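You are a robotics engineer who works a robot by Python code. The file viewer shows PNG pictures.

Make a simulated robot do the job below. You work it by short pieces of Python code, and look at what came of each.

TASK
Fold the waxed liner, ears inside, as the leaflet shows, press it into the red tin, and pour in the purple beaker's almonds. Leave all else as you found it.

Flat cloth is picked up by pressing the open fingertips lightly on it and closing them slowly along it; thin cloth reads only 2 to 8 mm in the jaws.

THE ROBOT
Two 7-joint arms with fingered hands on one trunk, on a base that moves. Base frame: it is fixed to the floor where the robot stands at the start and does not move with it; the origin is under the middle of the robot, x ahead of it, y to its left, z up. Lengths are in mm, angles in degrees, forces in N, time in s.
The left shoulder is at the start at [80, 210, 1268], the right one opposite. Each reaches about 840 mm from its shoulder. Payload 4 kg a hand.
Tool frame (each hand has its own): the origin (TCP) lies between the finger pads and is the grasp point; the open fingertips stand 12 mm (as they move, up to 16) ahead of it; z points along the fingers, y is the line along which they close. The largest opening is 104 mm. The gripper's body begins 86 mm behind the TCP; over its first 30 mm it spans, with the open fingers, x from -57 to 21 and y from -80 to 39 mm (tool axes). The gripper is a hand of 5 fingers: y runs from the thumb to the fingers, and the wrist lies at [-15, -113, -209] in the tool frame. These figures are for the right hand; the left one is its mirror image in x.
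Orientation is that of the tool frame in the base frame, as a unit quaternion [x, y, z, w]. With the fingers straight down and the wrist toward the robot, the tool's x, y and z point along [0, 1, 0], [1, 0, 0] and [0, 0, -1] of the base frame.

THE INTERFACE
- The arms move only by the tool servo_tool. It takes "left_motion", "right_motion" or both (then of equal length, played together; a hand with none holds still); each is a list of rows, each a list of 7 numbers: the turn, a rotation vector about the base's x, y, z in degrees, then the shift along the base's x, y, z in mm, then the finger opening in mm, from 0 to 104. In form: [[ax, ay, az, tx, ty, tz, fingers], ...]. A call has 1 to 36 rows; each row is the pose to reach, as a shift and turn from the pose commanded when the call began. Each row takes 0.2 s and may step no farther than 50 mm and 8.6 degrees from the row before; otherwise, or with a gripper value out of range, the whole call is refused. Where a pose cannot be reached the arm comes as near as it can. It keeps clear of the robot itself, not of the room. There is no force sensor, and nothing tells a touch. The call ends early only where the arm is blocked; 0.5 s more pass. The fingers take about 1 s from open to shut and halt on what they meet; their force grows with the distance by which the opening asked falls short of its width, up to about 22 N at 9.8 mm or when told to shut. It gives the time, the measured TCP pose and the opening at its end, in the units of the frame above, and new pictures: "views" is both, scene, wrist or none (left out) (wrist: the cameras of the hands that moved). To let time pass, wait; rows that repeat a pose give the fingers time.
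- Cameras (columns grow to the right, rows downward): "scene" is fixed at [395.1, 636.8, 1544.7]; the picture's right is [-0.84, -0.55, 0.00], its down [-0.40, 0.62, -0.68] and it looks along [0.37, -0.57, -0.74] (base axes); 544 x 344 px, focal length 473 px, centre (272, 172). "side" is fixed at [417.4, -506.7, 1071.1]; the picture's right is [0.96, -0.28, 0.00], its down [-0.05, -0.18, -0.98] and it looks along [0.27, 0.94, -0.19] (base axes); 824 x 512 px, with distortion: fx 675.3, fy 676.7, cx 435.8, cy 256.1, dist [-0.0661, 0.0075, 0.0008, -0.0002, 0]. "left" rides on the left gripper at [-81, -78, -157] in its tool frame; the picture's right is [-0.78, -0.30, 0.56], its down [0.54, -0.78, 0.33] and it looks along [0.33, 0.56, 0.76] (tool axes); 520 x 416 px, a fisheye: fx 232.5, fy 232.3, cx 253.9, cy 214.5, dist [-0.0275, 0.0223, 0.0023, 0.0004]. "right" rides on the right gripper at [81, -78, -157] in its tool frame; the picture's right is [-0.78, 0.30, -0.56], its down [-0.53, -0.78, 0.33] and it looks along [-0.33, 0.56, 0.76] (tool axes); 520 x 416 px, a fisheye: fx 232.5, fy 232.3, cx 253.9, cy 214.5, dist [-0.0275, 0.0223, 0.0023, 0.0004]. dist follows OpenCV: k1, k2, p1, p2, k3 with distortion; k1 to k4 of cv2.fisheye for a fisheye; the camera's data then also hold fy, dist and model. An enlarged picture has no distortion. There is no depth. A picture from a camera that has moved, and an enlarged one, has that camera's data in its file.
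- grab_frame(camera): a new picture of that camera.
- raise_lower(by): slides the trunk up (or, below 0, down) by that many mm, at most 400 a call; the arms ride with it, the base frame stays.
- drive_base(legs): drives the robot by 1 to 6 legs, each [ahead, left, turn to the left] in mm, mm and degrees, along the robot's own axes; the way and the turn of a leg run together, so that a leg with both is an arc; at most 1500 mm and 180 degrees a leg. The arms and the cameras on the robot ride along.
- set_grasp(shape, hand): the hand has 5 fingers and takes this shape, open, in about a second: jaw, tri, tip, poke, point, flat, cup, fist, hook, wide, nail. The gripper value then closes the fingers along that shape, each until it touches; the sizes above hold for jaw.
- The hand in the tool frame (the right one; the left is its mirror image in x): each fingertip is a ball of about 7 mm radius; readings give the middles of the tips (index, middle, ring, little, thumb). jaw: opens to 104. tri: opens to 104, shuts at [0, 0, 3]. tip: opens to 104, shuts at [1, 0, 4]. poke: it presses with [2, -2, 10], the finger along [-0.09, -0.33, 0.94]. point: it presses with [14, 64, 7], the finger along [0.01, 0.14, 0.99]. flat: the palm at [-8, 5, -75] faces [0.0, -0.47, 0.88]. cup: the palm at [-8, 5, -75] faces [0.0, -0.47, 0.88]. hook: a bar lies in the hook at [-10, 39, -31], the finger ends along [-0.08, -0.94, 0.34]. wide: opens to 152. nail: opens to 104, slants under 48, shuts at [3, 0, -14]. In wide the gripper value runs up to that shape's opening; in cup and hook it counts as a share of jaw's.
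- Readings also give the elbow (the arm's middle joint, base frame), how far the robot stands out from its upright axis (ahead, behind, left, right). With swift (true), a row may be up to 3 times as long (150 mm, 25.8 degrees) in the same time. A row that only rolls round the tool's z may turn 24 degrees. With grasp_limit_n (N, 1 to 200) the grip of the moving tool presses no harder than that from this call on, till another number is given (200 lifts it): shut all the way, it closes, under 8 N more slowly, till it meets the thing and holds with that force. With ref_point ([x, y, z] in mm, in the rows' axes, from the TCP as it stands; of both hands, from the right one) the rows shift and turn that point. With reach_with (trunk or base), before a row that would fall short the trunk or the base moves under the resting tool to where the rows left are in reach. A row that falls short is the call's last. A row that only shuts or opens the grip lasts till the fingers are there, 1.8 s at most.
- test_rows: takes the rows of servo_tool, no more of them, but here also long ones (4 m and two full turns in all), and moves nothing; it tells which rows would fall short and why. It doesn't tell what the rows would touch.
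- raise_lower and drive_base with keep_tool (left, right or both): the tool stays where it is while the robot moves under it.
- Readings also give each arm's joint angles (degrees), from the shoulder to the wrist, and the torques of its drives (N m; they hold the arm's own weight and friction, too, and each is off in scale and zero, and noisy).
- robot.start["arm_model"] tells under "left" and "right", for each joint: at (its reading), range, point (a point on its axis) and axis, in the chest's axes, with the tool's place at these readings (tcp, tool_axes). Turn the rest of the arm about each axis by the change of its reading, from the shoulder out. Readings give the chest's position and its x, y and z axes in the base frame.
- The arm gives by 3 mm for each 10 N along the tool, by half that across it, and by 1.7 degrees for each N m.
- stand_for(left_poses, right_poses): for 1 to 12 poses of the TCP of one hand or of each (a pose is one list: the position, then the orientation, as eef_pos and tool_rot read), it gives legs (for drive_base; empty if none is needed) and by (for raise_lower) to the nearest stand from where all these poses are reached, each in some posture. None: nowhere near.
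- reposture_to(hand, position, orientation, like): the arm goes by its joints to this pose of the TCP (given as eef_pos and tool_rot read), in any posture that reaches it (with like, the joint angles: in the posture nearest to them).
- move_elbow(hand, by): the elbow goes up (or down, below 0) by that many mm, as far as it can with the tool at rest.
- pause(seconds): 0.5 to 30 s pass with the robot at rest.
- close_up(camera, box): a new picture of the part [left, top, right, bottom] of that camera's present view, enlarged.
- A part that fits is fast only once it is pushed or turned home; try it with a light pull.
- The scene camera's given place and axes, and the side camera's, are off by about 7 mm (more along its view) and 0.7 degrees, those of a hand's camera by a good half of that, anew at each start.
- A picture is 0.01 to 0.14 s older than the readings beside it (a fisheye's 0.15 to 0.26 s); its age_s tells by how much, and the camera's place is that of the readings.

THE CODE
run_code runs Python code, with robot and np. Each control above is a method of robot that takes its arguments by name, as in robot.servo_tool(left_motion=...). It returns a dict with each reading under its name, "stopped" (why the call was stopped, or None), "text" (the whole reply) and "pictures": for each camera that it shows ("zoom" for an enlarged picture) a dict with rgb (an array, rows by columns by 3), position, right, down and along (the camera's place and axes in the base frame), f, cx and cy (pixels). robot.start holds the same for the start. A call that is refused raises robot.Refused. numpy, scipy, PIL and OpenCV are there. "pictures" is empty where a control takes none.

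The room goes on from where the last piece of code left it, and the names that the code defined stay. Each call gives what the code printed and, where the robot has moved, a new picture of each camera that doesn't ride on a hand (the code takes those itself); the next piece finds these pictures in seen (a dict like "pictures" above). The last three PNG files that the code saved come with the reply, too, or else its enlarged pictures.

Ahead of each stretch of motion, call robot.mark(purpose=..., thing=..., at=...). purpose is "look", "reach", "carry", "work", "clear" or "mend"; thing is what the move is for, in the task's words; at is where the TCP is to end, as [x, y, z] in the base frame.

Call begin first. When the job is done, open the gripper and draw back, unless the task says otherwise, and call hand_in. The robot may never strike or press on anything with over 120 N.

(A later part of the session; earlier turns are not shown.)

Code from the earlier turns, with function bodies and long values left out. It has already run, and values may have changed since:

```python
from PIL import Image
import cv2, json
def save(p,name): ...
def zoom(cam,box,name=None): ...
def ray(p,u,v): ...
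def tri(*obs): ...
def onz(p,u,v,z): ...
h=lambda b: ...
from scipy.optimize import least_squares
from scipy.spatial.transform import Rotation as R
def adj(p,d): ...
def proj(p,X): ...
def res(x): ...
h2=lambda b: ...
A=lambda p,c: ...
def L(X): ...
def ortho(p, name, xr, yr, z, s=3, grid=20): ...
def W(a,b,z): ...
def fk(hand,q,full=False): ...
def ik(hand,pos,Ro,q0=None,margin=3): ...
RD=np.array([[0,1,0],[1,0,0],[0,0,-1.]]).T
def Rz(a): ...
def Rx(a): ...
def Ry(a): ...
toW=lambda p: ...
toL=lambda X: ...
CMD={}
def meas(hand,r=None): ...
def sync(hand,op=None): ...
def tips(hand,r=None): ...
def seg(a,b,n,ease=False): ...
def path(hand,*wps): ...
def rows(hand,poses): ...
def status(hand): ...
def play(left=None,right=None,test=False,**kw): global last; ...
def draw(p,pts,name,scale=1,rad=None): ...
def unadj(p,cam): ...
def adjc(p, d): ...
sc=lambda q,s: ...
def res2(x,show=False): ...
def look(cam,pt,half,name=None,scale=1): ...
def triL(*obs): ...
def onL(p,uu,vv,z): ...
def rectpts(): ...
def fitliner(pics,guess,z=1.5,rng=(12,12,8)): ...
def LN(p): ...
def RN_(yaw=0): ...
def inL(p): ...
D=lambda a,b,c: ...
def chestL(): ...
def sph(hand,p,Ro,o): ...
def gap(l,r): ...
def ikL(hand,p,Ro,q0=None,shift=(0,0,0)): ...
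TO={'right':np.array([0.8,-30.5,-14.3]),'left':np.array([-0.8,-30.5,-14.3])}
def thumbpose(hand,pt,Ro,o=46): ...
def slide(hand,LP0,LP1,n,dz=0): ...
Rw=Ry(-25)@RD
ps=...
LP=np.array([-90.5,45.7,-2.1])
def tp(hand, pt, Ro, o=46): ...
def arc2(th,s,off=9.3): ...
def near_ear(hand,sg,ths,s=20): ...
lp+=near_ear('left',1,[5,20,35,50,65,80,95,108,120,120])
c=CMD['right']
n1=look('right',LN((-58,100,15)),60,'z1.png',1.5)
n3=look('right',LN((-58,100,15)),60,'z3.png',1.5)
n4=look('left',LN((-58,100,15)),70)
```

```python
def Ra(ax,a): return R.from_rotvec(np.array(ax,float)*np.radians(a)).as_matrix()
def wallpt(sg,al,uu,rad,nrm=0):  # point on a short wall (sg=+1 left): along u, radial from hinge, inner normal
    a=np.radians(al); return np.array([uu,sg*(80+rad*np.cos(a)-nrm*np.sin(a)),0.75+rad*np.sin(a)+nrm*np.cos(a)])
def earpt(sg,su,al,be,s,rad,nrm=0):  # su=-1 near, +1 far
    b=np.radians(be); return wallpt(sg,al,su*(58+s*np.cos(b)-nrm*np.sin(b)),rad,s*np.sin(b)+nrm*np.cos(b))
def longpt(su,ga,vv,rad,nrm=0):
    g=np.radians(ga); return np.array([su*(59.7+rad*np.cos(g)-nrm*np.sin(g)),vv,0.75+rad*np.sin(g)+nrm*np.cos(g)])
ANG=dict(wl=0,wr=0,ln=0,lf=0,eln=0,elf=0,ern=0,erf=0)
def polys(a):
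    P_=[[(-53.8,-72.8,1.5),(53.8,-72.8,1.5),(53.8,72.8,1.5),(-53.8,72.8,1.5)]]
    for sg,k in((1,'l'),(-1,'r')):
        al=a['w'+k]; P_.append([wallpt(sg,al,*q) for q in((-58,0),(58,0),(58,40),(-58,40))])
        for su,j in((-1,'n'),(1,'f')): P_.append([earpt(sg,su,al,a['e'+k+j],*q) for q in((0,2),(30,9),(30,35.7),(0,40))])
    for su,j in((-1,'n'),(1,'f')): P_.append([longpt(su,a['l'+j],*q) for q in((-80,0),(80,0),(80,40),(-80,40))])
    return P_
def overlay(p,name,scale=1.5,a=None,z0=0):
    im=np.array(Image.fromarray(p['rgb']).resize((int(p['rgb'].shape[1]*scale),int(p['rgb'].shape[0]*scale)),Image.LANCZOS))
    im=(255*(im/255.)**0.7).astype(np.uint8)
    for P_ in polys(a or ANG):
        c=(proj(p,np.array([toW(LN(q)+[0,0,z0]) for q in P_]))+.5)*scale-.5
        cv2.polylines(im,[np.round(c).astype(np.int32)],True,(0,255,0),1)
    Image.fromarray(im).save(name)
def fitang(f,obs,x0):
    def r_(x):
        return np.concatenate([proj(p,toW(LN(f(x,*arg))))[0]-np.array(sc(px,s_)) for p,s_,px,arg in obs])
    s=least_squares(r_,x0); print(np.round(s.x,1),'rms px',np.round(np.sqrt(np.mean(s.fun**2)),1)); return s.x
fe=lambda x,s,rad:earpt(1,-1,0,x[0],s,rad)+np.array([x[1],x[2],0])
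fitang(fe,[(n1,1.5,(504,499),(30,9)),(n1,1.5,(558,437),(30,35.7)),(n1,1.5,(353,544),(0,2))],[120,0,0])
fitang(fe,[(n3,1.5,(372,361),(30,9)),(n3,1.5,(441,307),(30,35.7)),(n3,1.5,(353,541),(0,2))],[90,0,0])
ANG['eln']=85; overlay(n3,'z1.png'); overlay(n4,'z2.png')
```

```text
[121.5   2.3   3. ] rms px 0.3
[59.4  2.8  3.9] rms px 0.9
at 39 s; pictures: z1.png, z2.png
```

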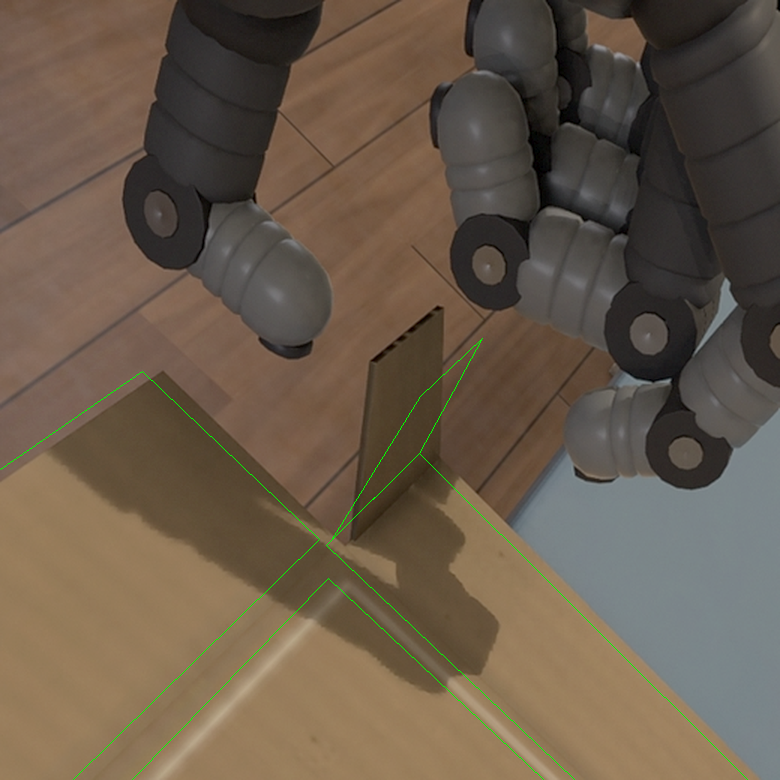

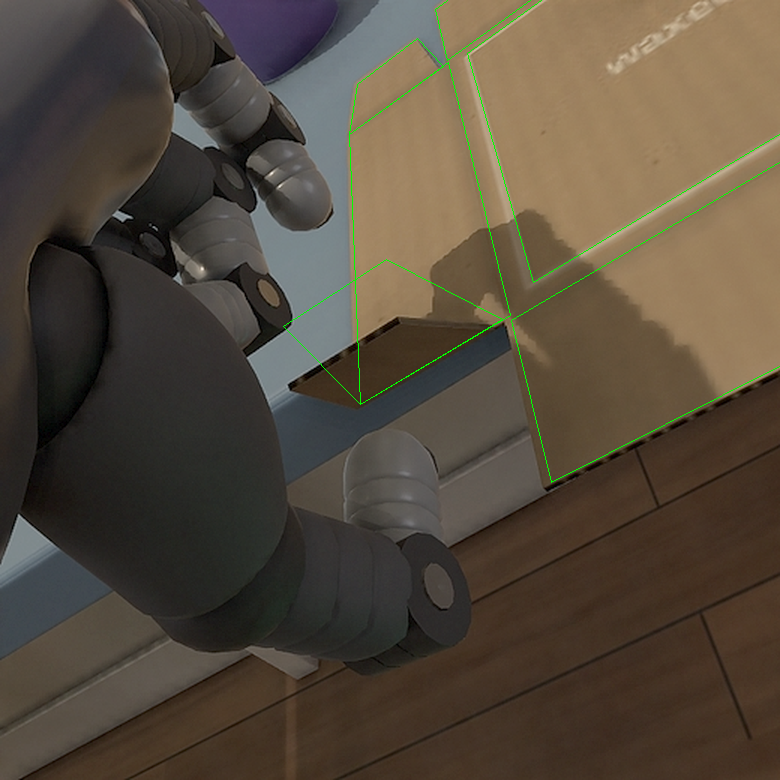

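```python
def pit(t): return Ry(-np.interp(t,[80,155],[25,13]))@RD
def near_ear(hand,sg,ths,s=21):
    return [tp(hand,(-58-arc2(t,s)[0],sg*102,arc2(t,s)[1]),pit(t)) for t in ths]
lp=near_ear('left',1,[55,75,95,115,130,145,153]+[155]*6)
print(min(gap(a,CMD['right'])[0] for a in lp))
play(left=lp)
n1=look('right',LN((-58,100,15)),60,'z1.png',1.5)
play(left=path('left',tp('left',(-56,102,26),pit(120))+(2,),tp('left',(-90,104,16),Rw)+(3,)))
n3=look('right',LN((-58,100,15)),60,'z3.png',1.5); n4=look('left',LN((-58,100,15)),70,'z2.png',1.5)
```

```text
50.3
t 42.0 stopped None
left pos [-97.1 147.5  11.1] err [ 0.6 -1.4  0.3] rot err [ 0.   0.1 -0.1] open 46.7 / 46 idx [-71.3 145.8  31.9] thumb [-130.6  147.6   18.6]
   q [-27.1, -20.1, -8.2, 109.0, -36.5, -49.5, 46.5] tq [0.12, 1.41, -0.65, 5.98, -0.54, 0.81, 0.03]
t 43.5 stopped None
left pos [-142.2  150.2   17.3] err [ 1.6 -2.3  1.8] rot err [-0.   0.2 -0. ] open 45.9 / 46.0 idx [-121.3  148.8   43. ] thumb [-176.6  150.3   17.7]
   q [-25.5, -34.1, -16.5, 108.9, -72.0, -39.9, 77.6] tq [-0.16, -0.48, -0.97, 5.96, -0.65, 0.4, -0.01]
at 43 s; pictures: scene, side, z1.png, z3.png, z2.png
```

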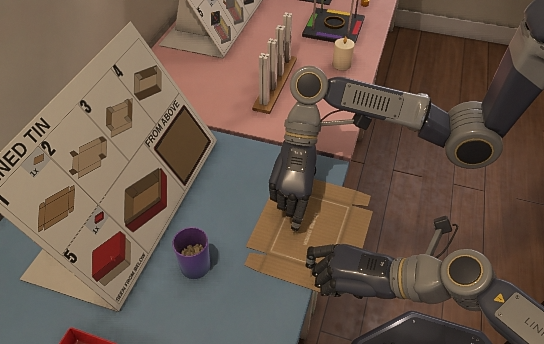

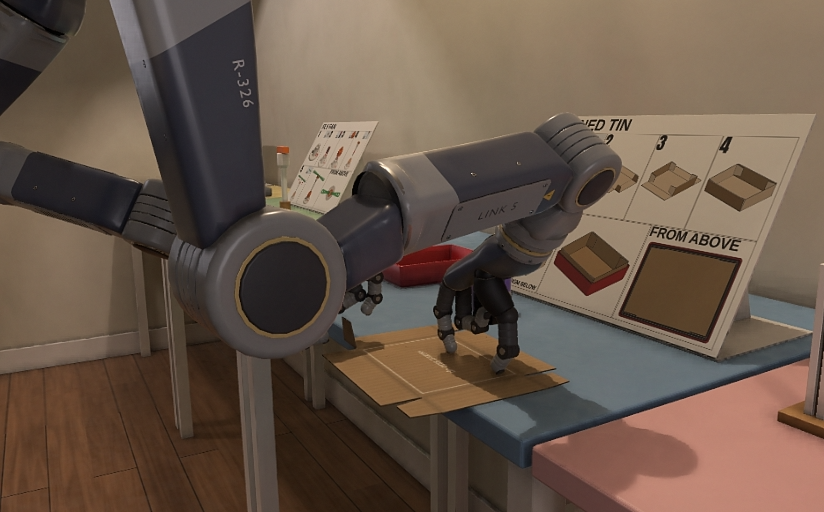

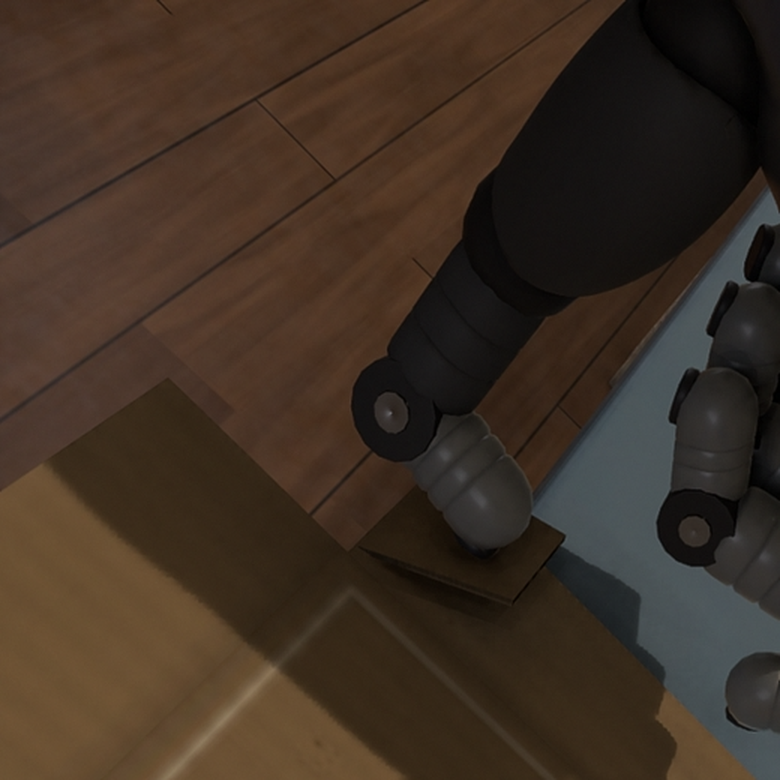

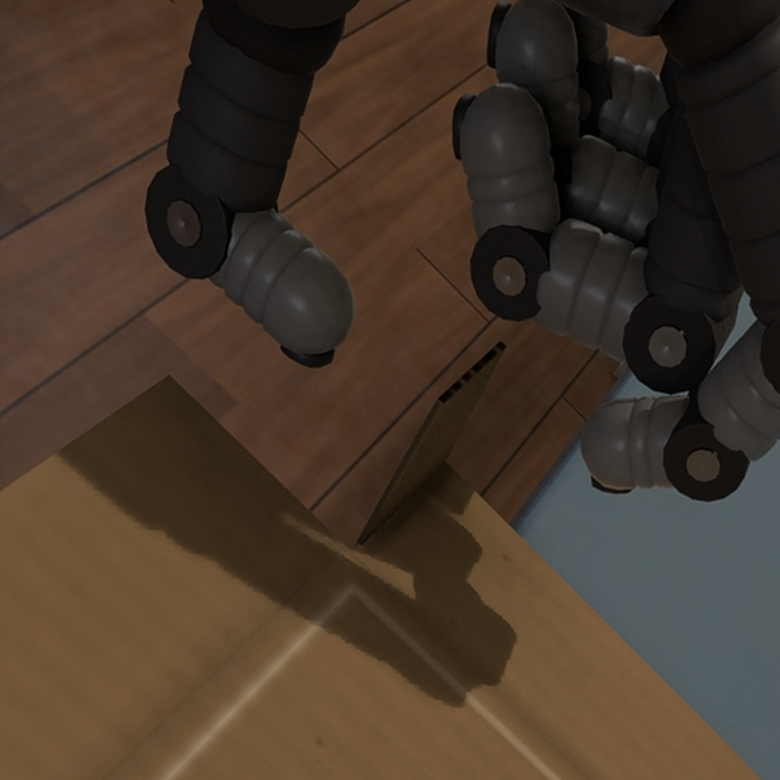

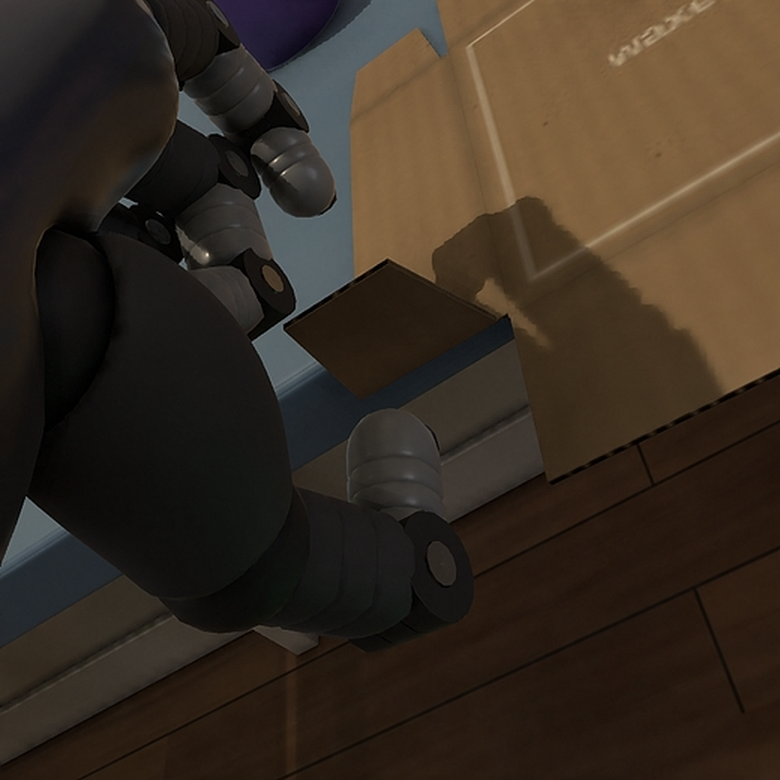

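```python
fitang(fe,[(n1,1.5,(513,601),(30,9)),(n1,1.5,(565,539),(30,35.7)),(n1,1.5,(360,549),(0,2))],[150,0,0])
fitang(fe,[(n3,1.5,(441,402),(30,9)),(n3,1.5,(502,344),(30,35.7)),(n3,1.5,(359,544),(0,2))],[90,0,0])
fitang(fe,[(n4,1.5,(387,260),(30,9)),(n4,1.5,(284,327),(30,35.7)),(n4,1.5,(505,316),(0,2))],[90,0,0])
```

```text
[158.9   3.    3.5] rms px 0.9
[83.4  2.9  4.2] rms px 0.7
[83.8  0.1  0. ] rms px 0.7
at 43 s; pictures: none, as the robot has not moved
```

```python
ANG['eln']=84
def wall_arc(hand,sg,ths,u0,s=29):
    return [tp(hand,(u0+np.interp(t,[45,80],[0,7]),sg*(80+arc2(t,s)[0]),arc2(t,s)[1]),Rw) for t in ths]
print(LN((-51,109,0)))
lp=path('left',tp('left',(-78,109,-11),Rw)+(2,),tp('left',(-52,109,-11),Rw)+(3,))
lp+=wall_arc('left',1,[4,16,28,40,52,64,76,88,98,100],-52)
robot.mark(purpose='work',thing='waxed liner, lift the left short wall',at=toW(lp[-1][0]).tolist())
print(min(gap(a,CMD['right'])[0] for a in lp))
play(left=lp)
n1=look('right',LN((0,90,15)),100,'z1.png',1.5)
IO={'left':np.array([-1.0,29.8,-14.0]),'right':np.array([1.0,29.8,-14.0])}
def ip(hand,pt,Ro,o=46):
    Ro=Rz(LP[2])@Ro; return (LN(pt)-Ro@IO[hand],Ro,o)
Rf={'left':Rz(15)@Rx(-12)@Ry(22)@RD,'right':Rz(-15)@Rx(12)@Ry(22)@RD}
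lp=path('left',tp('left',(-45,100,52),Ry(-20)@RD)+(2,),ip('left',(95,108,55),Rf['left'])+(7,True))
print([float(gap(a,CMD['right'])[0]) for a in lp], ikL('left',lp[-1][0],lp[-1][1]))
play(left=lp)
n3=look('right',LN((0,90,15)),100,'z2.png',1.5); n4=look('scene',LN((0,90,15)),110,'z3.png',1.5)
```

```text
[-137.5  156.5    0. ]
37.2
t 47.1 stopped None
left pos [-100.3  130.5   29.4] err [-0.7 -0.5 -1. ] rot err [ 0.  -0.1  0. ] open 46.2 / 46 idx [-79.5 129.1  55.2] thumb [-134.7  130.6   29.6]
   q [-25.2, -24.5, -16.3, 107.6, -61.7, -43.3, 67.1] tq [-0.17, 0.2, -1.26, 6.09, -0.61, 0.79, 0.08]
[46.2, 55.7, 58.3, 58.7, 60.1, 55.2, 52.1, 50.4, 51.1] (array([-12.8,  16.6,  -0.8,  94. ,   3.7, -91.8,  29.6]), np.float64(0.0), np.float64(0.0), array([-329.3,  268. ,  156.9]))
t 49.5 stopped None
left pos [-23.4 139.7  54.5] err [ 0.3 -3.7  1.5] rot err [ 0.1  0.2 -0.1] open 46.6 / 46.0 idx [  8.9 146.8  56.8] thumb [-46.9 138.5  79.6]
   q [-14.5, 16.6, 0.5, 94.6, 3.2, -92.4, 29.8] tq [-0.25, 7.79, -0.63, 5.46, -0.01, 0.71, 0.06]
at 49 s; pictures: scene, side, z1.png, z2.png, z3.png
```

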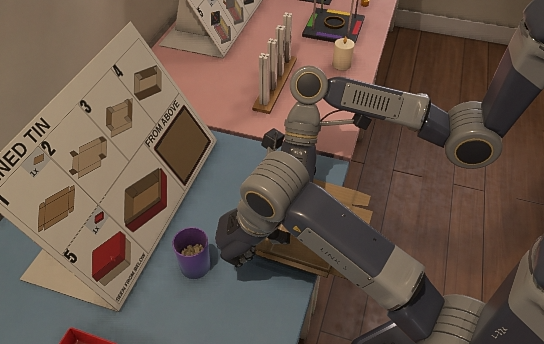

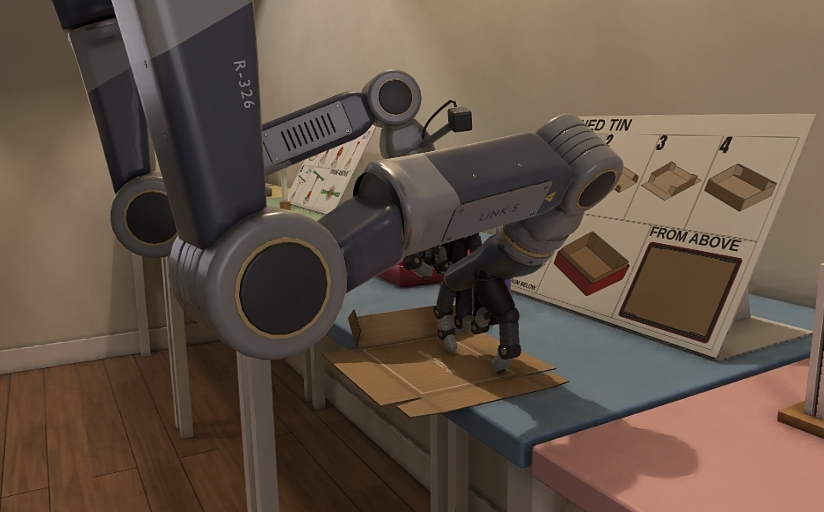

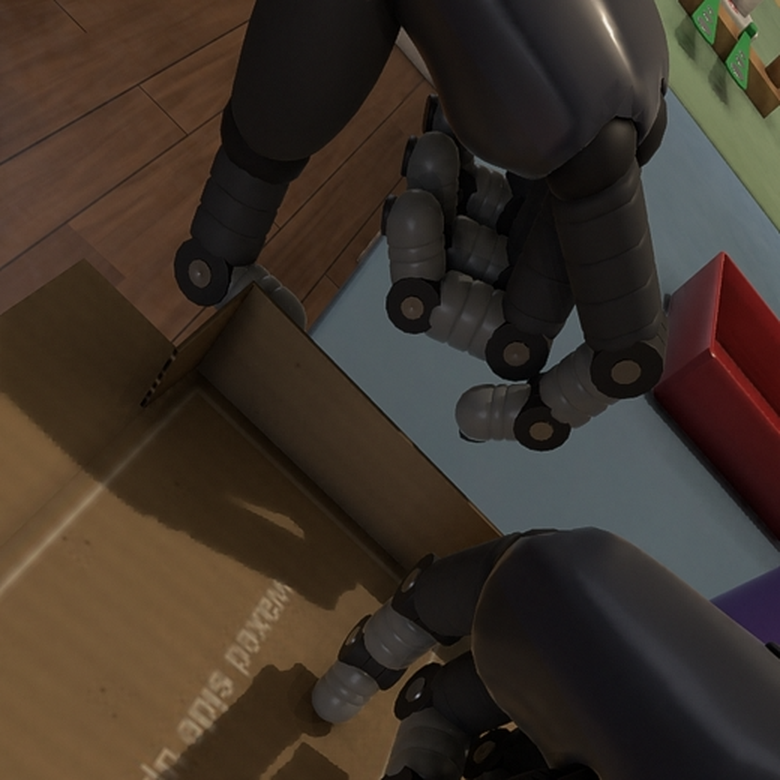

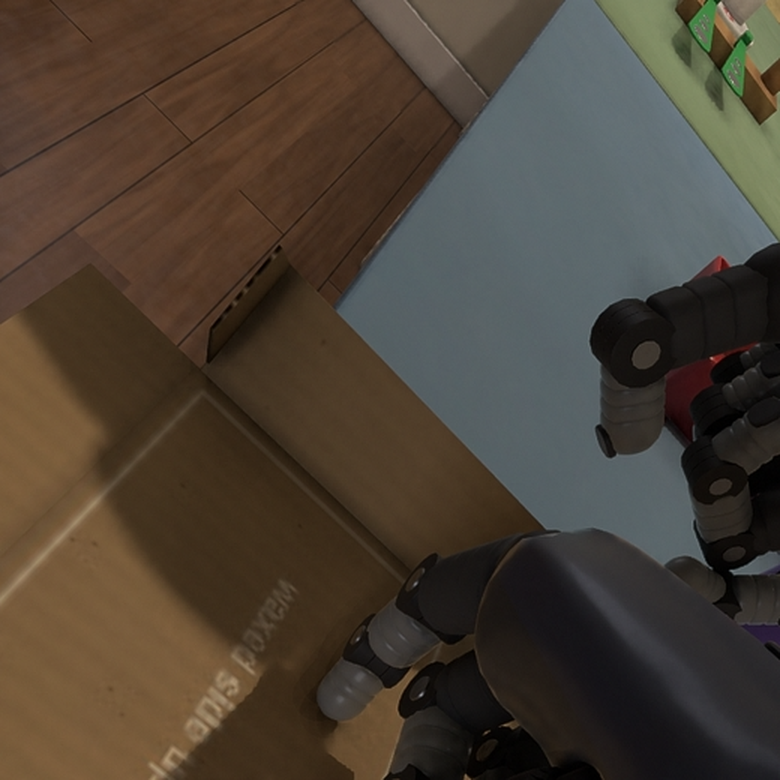

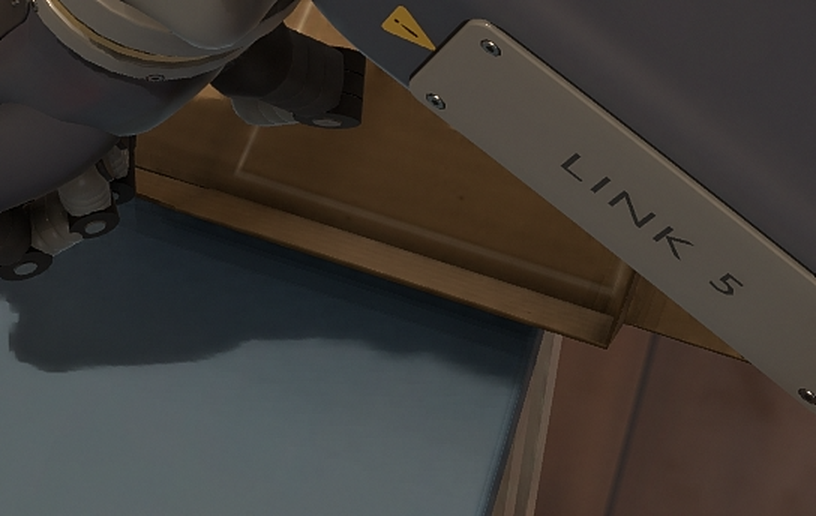

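```python
n5=look('left',LN((30,90,15)),90); n6=look('side',LN((-10,90,15)),90)
fw=lambda x,s,rad:earpt(1,-1,x[0],x[1],s,rad)+np.array([x[2],x[3],0])
fitang(fw,[(n3,1.5,(212,330),(30,9)),(n3,1.5,(279,247),(30,35.7)),(n3,1.5,(289,264),(0,40)),(n3,1.5,(208,362),(0,2))],[45,84,0,0])
fitang(fw,[(n1,1.5,(143,404),(30,9)),(n1,1.5,(176,349),(30,35.7)),(n1,1.5,(254,284),(0,40)),(n1,1.5,(200,370),(0,2))],[95,84,0,0])
ANG['wl']=44
overlay(n5,'z1.png'); overlay(n6,'z2.png',1.2); overlay(n4,'z3.png')
```

```text
[49.9 85.5  2.5  3. ] rms px 0.9
[99.1 83.2  2.4  1.1] rms px 1.2
at 49 s; pictures: z1.png, z2.png, z3.png
```

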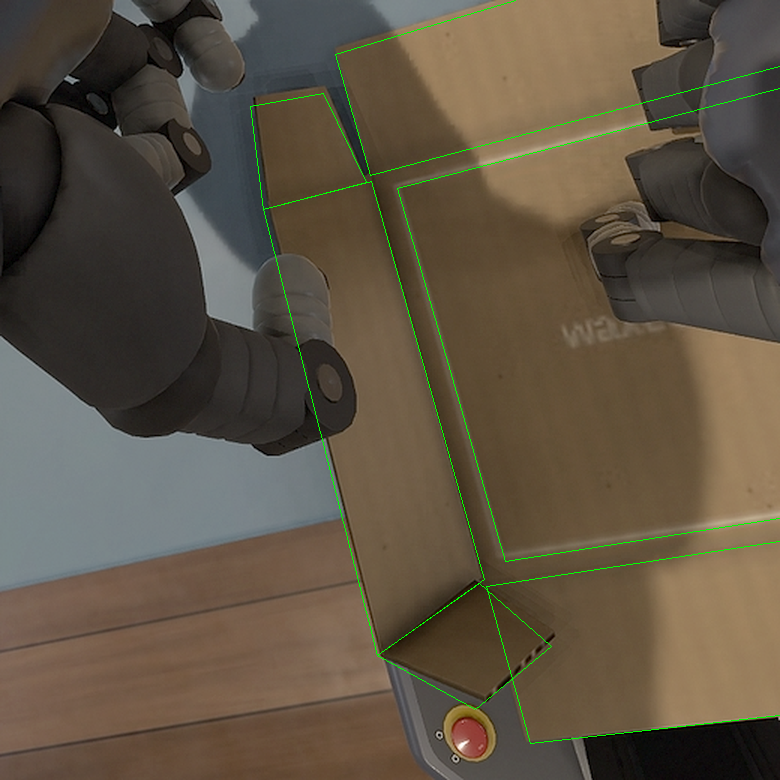

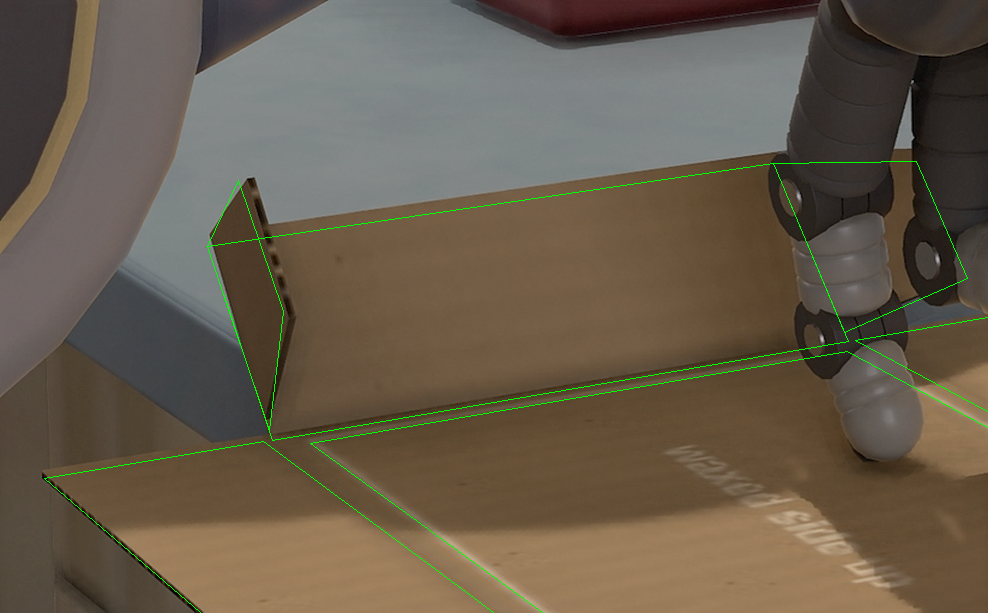

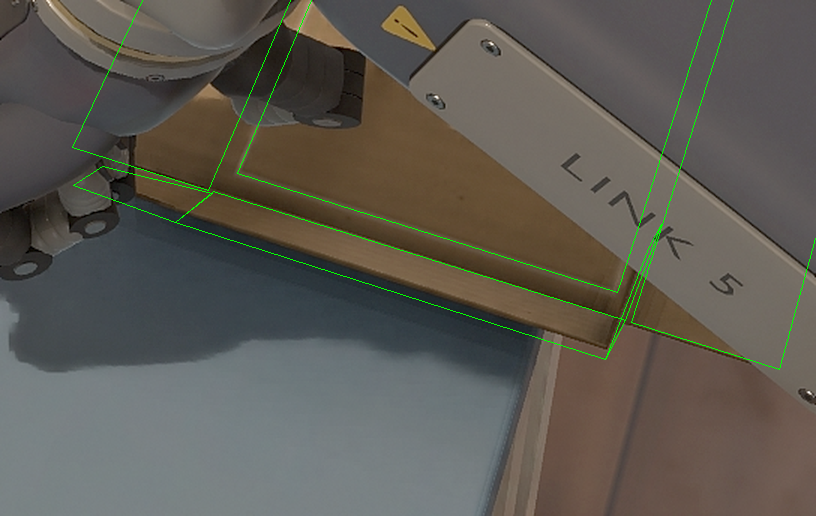

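```python
ANG['wl']=50
def far_ear(hand,sg,al0,s=21,rad=24):
    R_=Rf[hand]
    cur=CMD[hand]
    out=path(hand,ip(hand,wallpt(sg,al0,103,rad,-10)+[0,0,14],R_)+(2,),ip(hand,wallpt(sg,al0,102,rad,-10),R_)+(2,),ip(hand,wallpt(sg,al0,80,rad,-9.5),R_)+(3,))
    for t in (8,22,36,50,64,78,92,106,120,133,145,153,158,158,158):
        al=np.interp(t,[0,50,90,120,140,158],[al0,al0+5,al0+2,al0-10,al0-22,18])
        o_,n_=arc2(t,s,8.3)
        out.append(ip(hand,wallpt(sg,al,58+o_,rad,n_-0.75),R_))
    return out
lp=far_ear('left',1,50)
print([float(gap(a,CMD['right'])[0]) for a in lp])
robot.mark(purpose='work',thing='waxed liner, far left ear',at=toW(lp[-1][0]).tolist())
play(left=lp)
n1=look('left',LN((30,90,15)),70,'z1.png',1.5); n2=look('side',LN((0,90,15)),90,'z2.png'); n3=look('scene',LN((30,90,15)),80,'z3.png',1.5)
```

```text
[47.3, 46.6, 48.2, 50.4, 49.5, 49.4, 50.0, 45.8, 40.0, 34.5, 29.7, 27.1, 26.2, 27.4, 31.0, 35.6, 42.4, 49.0, 53.3, 55.9, 55.9, 55.9]
t 54.3 stopped None
left pos [-75.2 133.4  25.1] err [ 2.3 -1.9  4.1] rot err [-0.   0.1 -0.1] open 44.8 / 46 idx [-42.9 140.6  27.4] thumb [-97.4 132.3  49.2]
   q [-16.9, 5.6, -1.0, 101.1, 2.2, -87.8, 33.3] tq [-0.74, 3.71, -1.33, 2.68, 0.25, 0.25, -0.01]
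at 54 s; pictures: scene, side, z1.png, z2.png, z3.png
```

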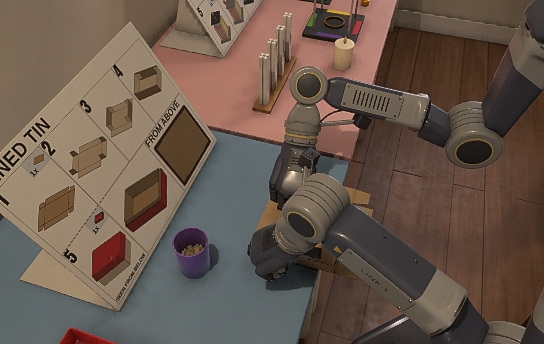

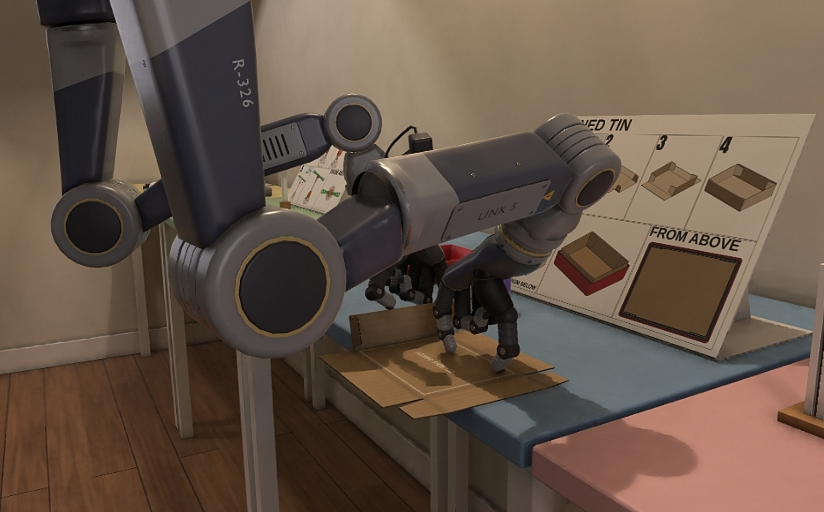

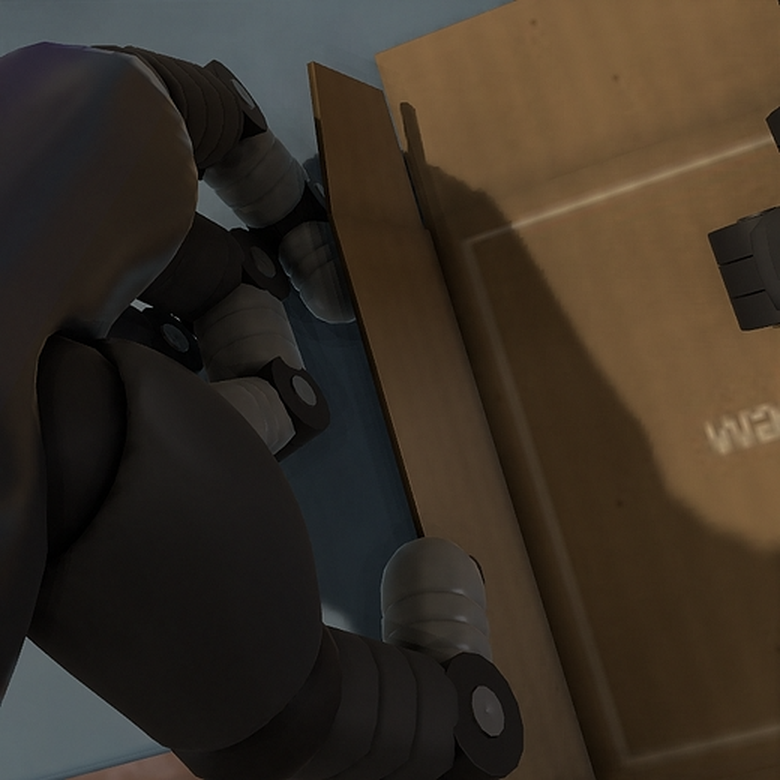

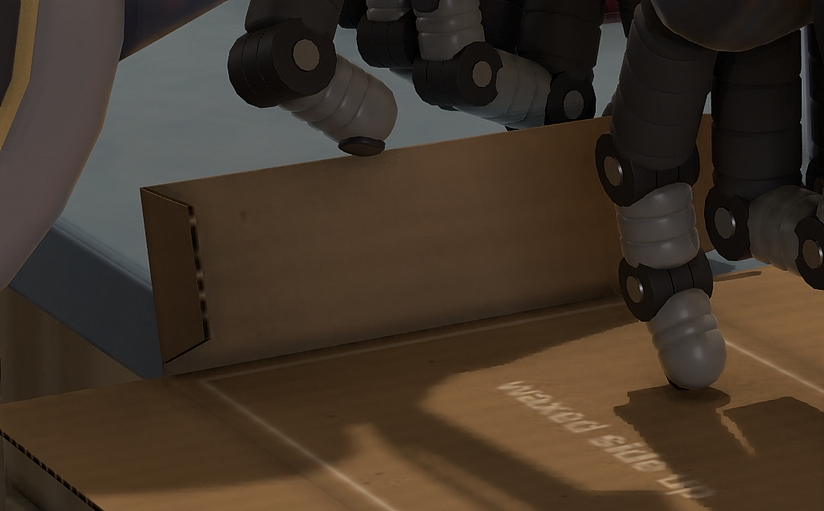

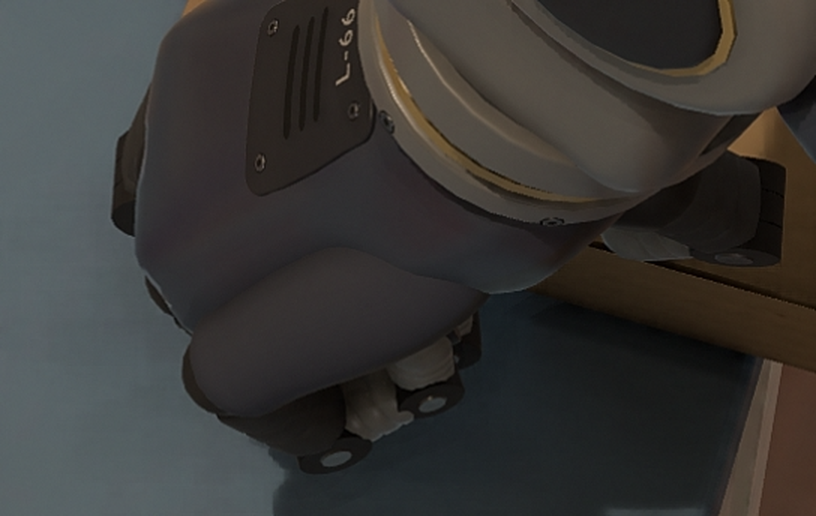

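```python
def two(hand,th,ix,o=72,d=87):
    # straight fingers, upright hand: thumb tip on line v=th[1] (u follows), index tip at ix, liner frame
    dv=ix[1]-th[1]; du=np.sqrt(d*d-dv*dv); t=np.array([ix[0]-du,th[1],ix[2]]); m=(t+np.array(ix))/2
    return (LN(m)+[0,0,3],RN_(np.degrees(np.arctan2(dv,du))),o)
c=CMD['left']
robot.mark(purpose='mend',thing='waxed liner, far left ear',at=toW(two('left',(0,120),(79,120,50))[0]).tolist())
lp=path('left',(c[0]+[0,6,26],c[1],46,2),two('left',(0,120),(79,120,52))+(5,True))
print([float(gap(a,CMD['right'])[0]) for a in lp])
play(left=lp)
ps=[look('side',LN((0,0,0)),150),look('left',LN((0,40,0)),130),look('right',LN((0,20,0)),130)]
for p in ps: fitliner([p],LP,rng=(6,6,4))
overlay(ps[0],'z1.png',1.2); overlay(ps[1],'z2.png')
```

```text
[55.0, 56.4, 58.7, 63.1, 68.2, 73.2, 76.3]
t 56.2 stopped None
left pos [-49.3 161.2  56.9] err [ 1.3 -3.2  1.9] rot err [-0.1  0.1  0. ] open 71.1 / 72.0 idx [ -6.8 159.   52.6] thumb [-92.4 162.2  54.1]
   q [-18.8, -1.3, -4.6, 110.3, -13.7, -74.5, 21.6] tq [0.02, 4.41, -0.56, 5.63, -0.3, 0.99, 0.08]
liner [-92.8  45.9  -0.5] score 0.52
liner [-92.9  46.2  -0.6] score 0.33
liner [-90.5  44.9  -0.4] score 0.44
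at 56 s; pictures: scene, side, z1.png, z2.png
```

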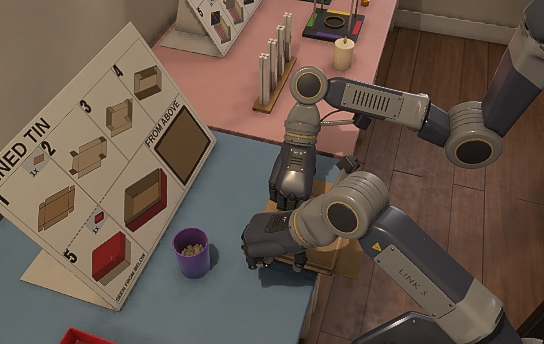

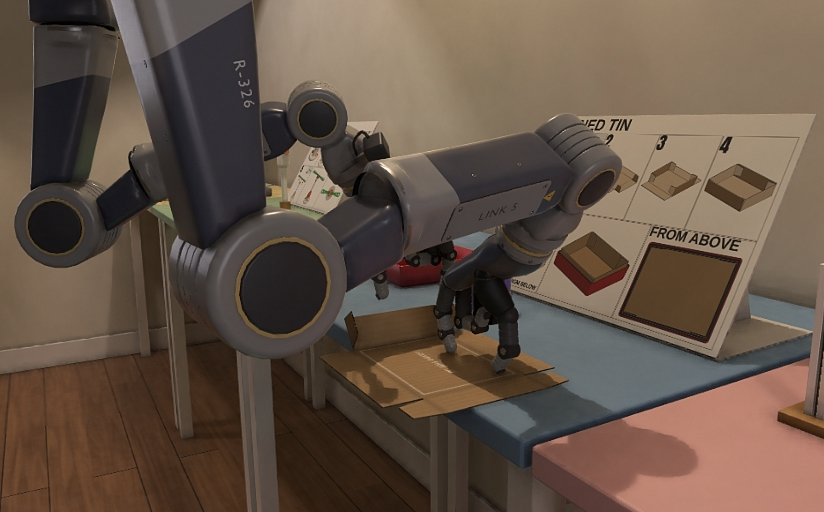

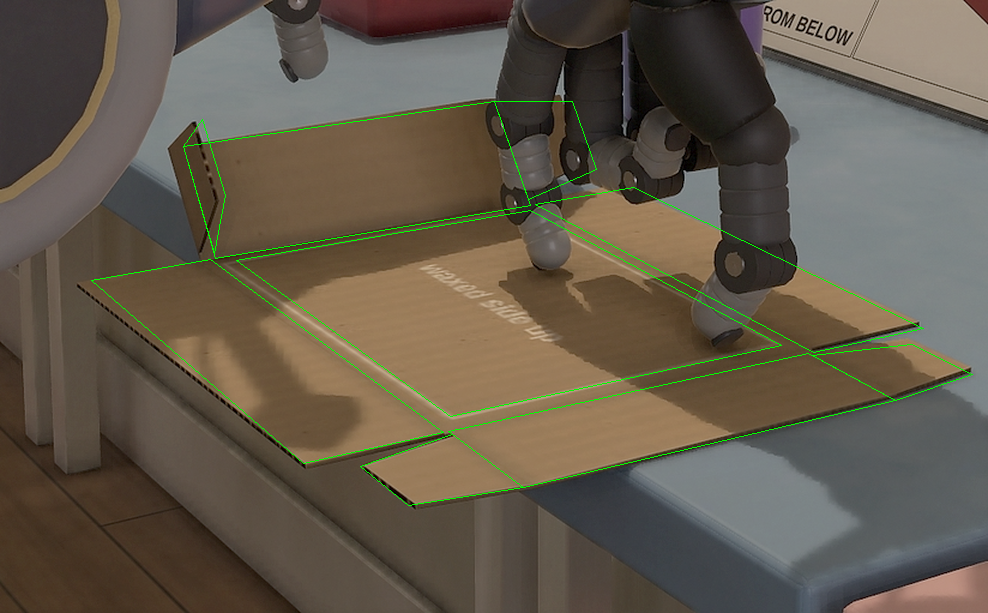

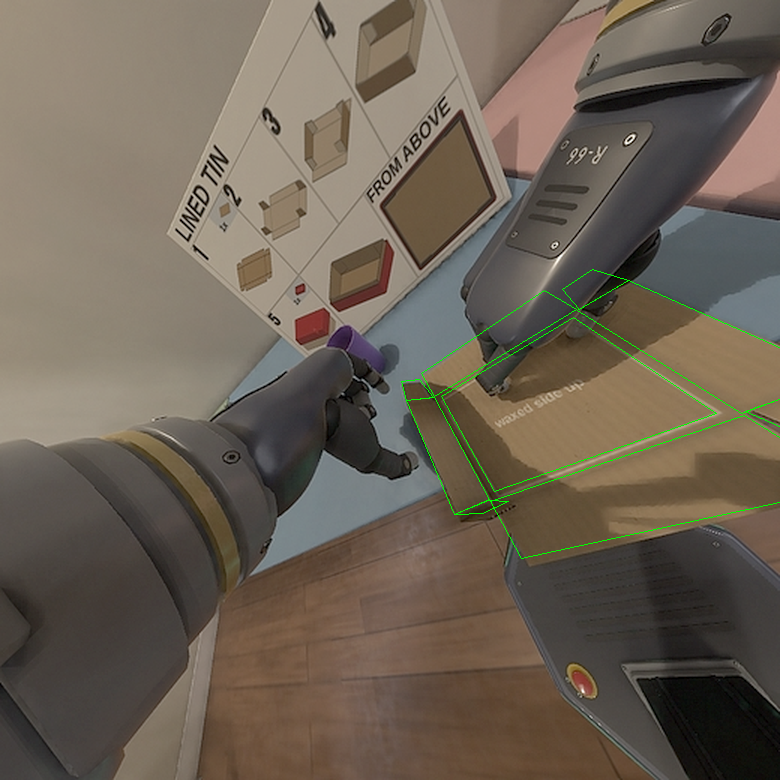

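```python
LP=np.array([-92.7,46,-0.5])
c=CMD['left']; CMD['left']=(c[0]+[0.3,-1.8,0.9],c[1],c[2])
def far_ear2(hand,sg,vout=118,zt=25,s=21,thmax=160):
    out=path(hand,two(hand,(0,sg*vout),(79,sg*vout,zt))+(3,),two(hand,(0,sg*89),(79,sg*88,zt))+(5,))
    for t in (15,30,45,60,75,90,105,120,133,145,154,thmax,thmax,thmax):
        o_,n_=arc2(t,s,7.8)
        out.append(two(hand,(0,sg*88.5),(58+o_,sg*(80-(n_-.75)),zt)))
    return out
lp=far_ear2('left',1)
print([float(gap(a,CMD['right'])[0]) for a in lp])
robot.mark(purpose='work',thing='waxed liner, left short wall and far ear',at=toW(lp[-1][0]).tolist())
play(left=lp)
n1=look('left',LN((20,80,15)),70,'z1.png',1.5); n2=look('side',LN((0,80,15)),90,'z2.png'); n3=look('scene',LN((10,80,15)),90,'z3.png',1.5)
```

```text
[72.8, 71.2, 68.0, 62.5, 57.0, 51.6, 46.3, 41.0, 37.1, 31.3, 24.7, 18.1, 11.9, 6.8, 3.5, 2.7, 4.1, 6.9, 9.7, 11.8, 11.8, 11.8]
t 61.1 stopped None
left pos [-92.4 124.2  26.8] err [ 0.7  1.2 -1.2] rot err [-0.  -0.2 -0.1] open 72.1 / 72 idx [-53.  111.7  22.6] thumb [-130.7  136.    25.2]
   q [-20.7, -8.8, -7.9, 110.5, -9.8, -65.5, 13.9] tq [-0.03, 3.95, -0.79, 5.86, 0.02, 0.96, 0.06]
at 61 s; pictures: scene, side, z1.png, z2.png, z3.png
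```

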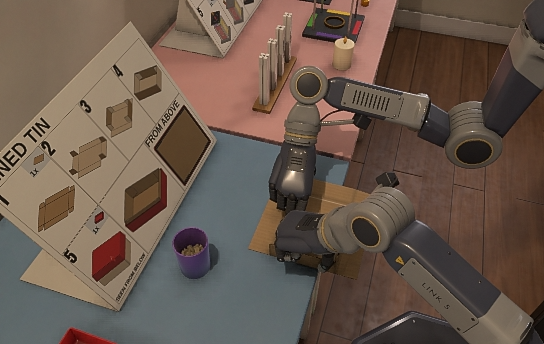

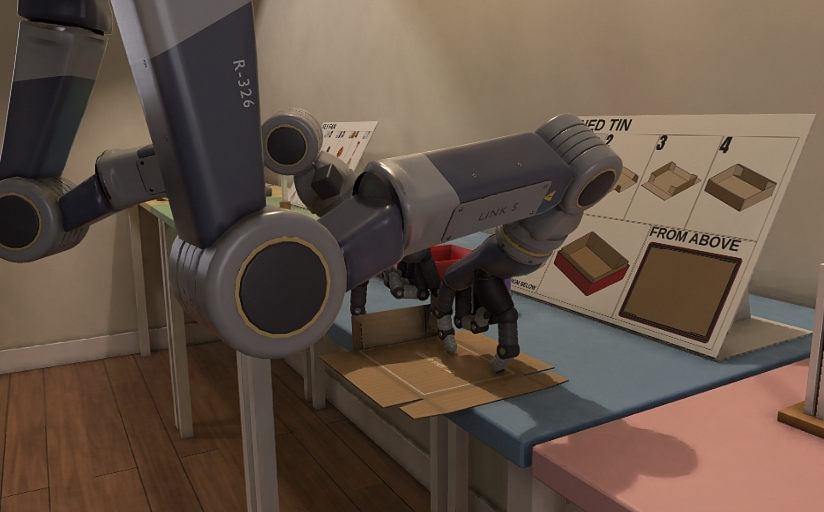

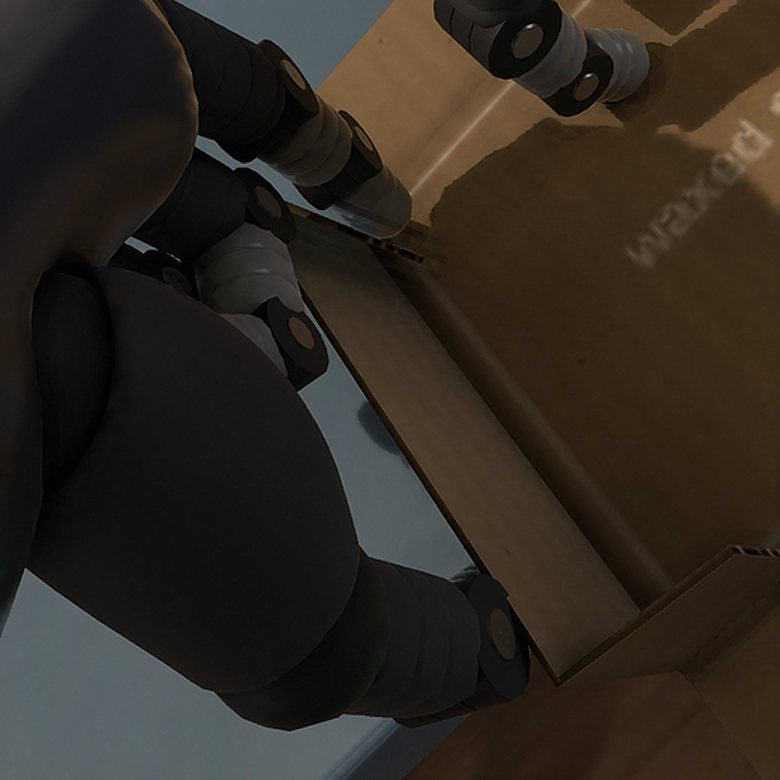

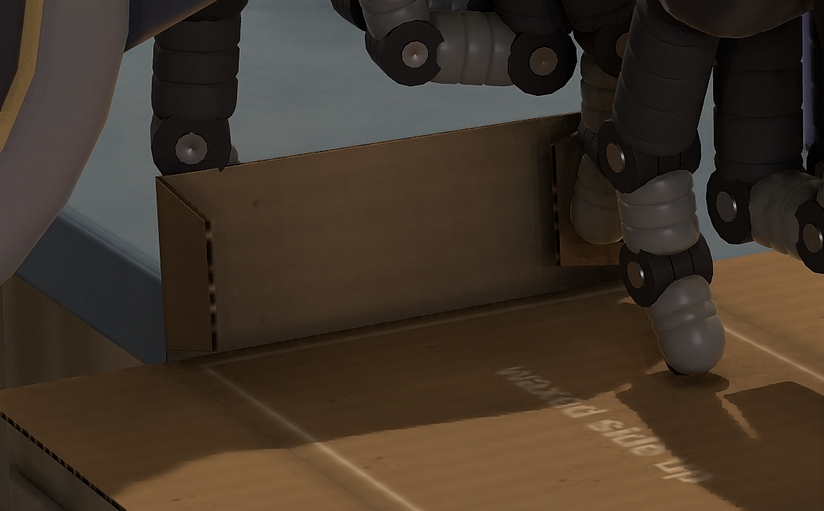

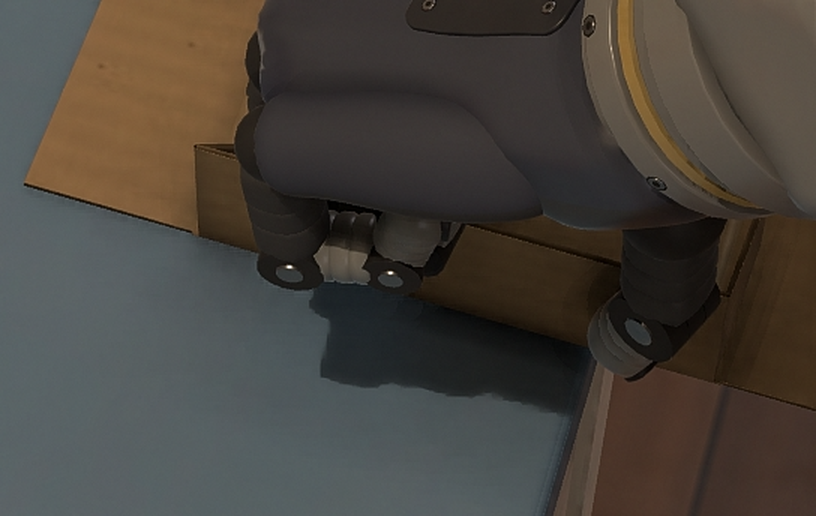

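```python
TO['right']=np.array([1.0,-30.2,-14.3])
def ear2_poses(hand,sg,zt=25,s=21):
    return [two(hand,(0,sg*88.5),(58+arc2(t,s,7.8)[0],sg*(80-(arc2(t,s,7.8)[1]-.75)),zt)) for t in (60,90,105,120,140,160)]
for hu,hv,hy in((33,27,-95),(15,27,-100),(8,27,-105),(8,27,-90)):
    H=(LN((hu,hv,12)),RN_(hy),72)
    print(hu,hv,hy,[float(gap(H,b)[0]) for b in ear2_poses('right',-1)],min(float(gap(H,b)[0]) for b in near_ear('right',-1,[0,90,155])+wall_arc('right',-1,[0,50,100],-48)),ikL('left',H[0],H[1])[:3])
H=(LN((10,27,30)),RN_(-100),72)
c=CMD['left']; d=CMD['right']
lp=path('left',(c[0]+[5,2,18],c[1],72,2),(c[0]+[5,10,50],c[1],72,2),(LN((10,70,75)),RN_(-60),72,7),(LN((10,30,60)),RN_(-100),72,6),H+(2,))
rp=path('right',(d[0]+[0,0,16],d[1],66,2),(d[0]+[-10,-45,50],Rz(80)@RD,60,3),tp('right',(-112,-102,30),Rw)+(13,True))
rp+=[rp[-1]]*(len(lp)-len(rp))
print([float(gap(a,b)[0]) for a,b in zip(lp,rp)])
t=play(left=lp,right=rp,test=True)
```

```text
33 27 -95 [15.8, 4.4, 1.0, 0.2, 3.2, 9.5] 35.4 (array([ -9.9,  18.8,  -6. ,  79.3,  38.2, -89.9, -76.3]), np.float64(0.0), np.float64(0.0))
15 27 -100 [21.8, 16.2, 10.8, 7.0, 5.4, 8.2] 35.1 (array([-10.2,  17.4,  -6.4,  81. ,  38.7, -92.6, -79.5]), np.float64(0.0), np.float64(0.0))
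8 27 -105 [24.2, 17.1, 14.9, 13.8, 10.5, 11.4] 30.3 (array([-10.3,  18.1,  -6.9,  80.3,  39.4, -95.1, -83.1]), np.float64(0.0), np.float64(0.0))
8 27 -90 [25.4, 18.9, 13.8, 10.3, 9.3, 12.5] 39.4 (array([-10.9,  12.5,  -5.6,  87. ,  36.5, -87.6, -70.9]), np.float64(0.0), np.float64(0.0))
[12.5, 13.3, 35.1, 57.3, 62.0, 57.3, 54.0, 52.3, 52.2, 53.5, 56.4, 55.7, 56.0, 57.1, 58.4, 59.5, 60.0, 64.2, 64.6]
every row is in reach
left fingertips at the last pose, as now bent (base frame): [[610.0, 147.0, 845.0], [616.0, 193.0, 900.0], [632.0, 197.0, 907.0], [643.0, 200.0, 913.0], [605.0, 228.0, 848.0]]
right fingertips at the last pose, as now bent (base frame): [[590.0, 49.0, 865.0], [535.0, 26.0, 890.0], [533.0, 8.0, 896.0], [533.0, -4.0, 901.0], [522.0, 31.0, 834.0]]
at 61 s; pictures: scene, side
```

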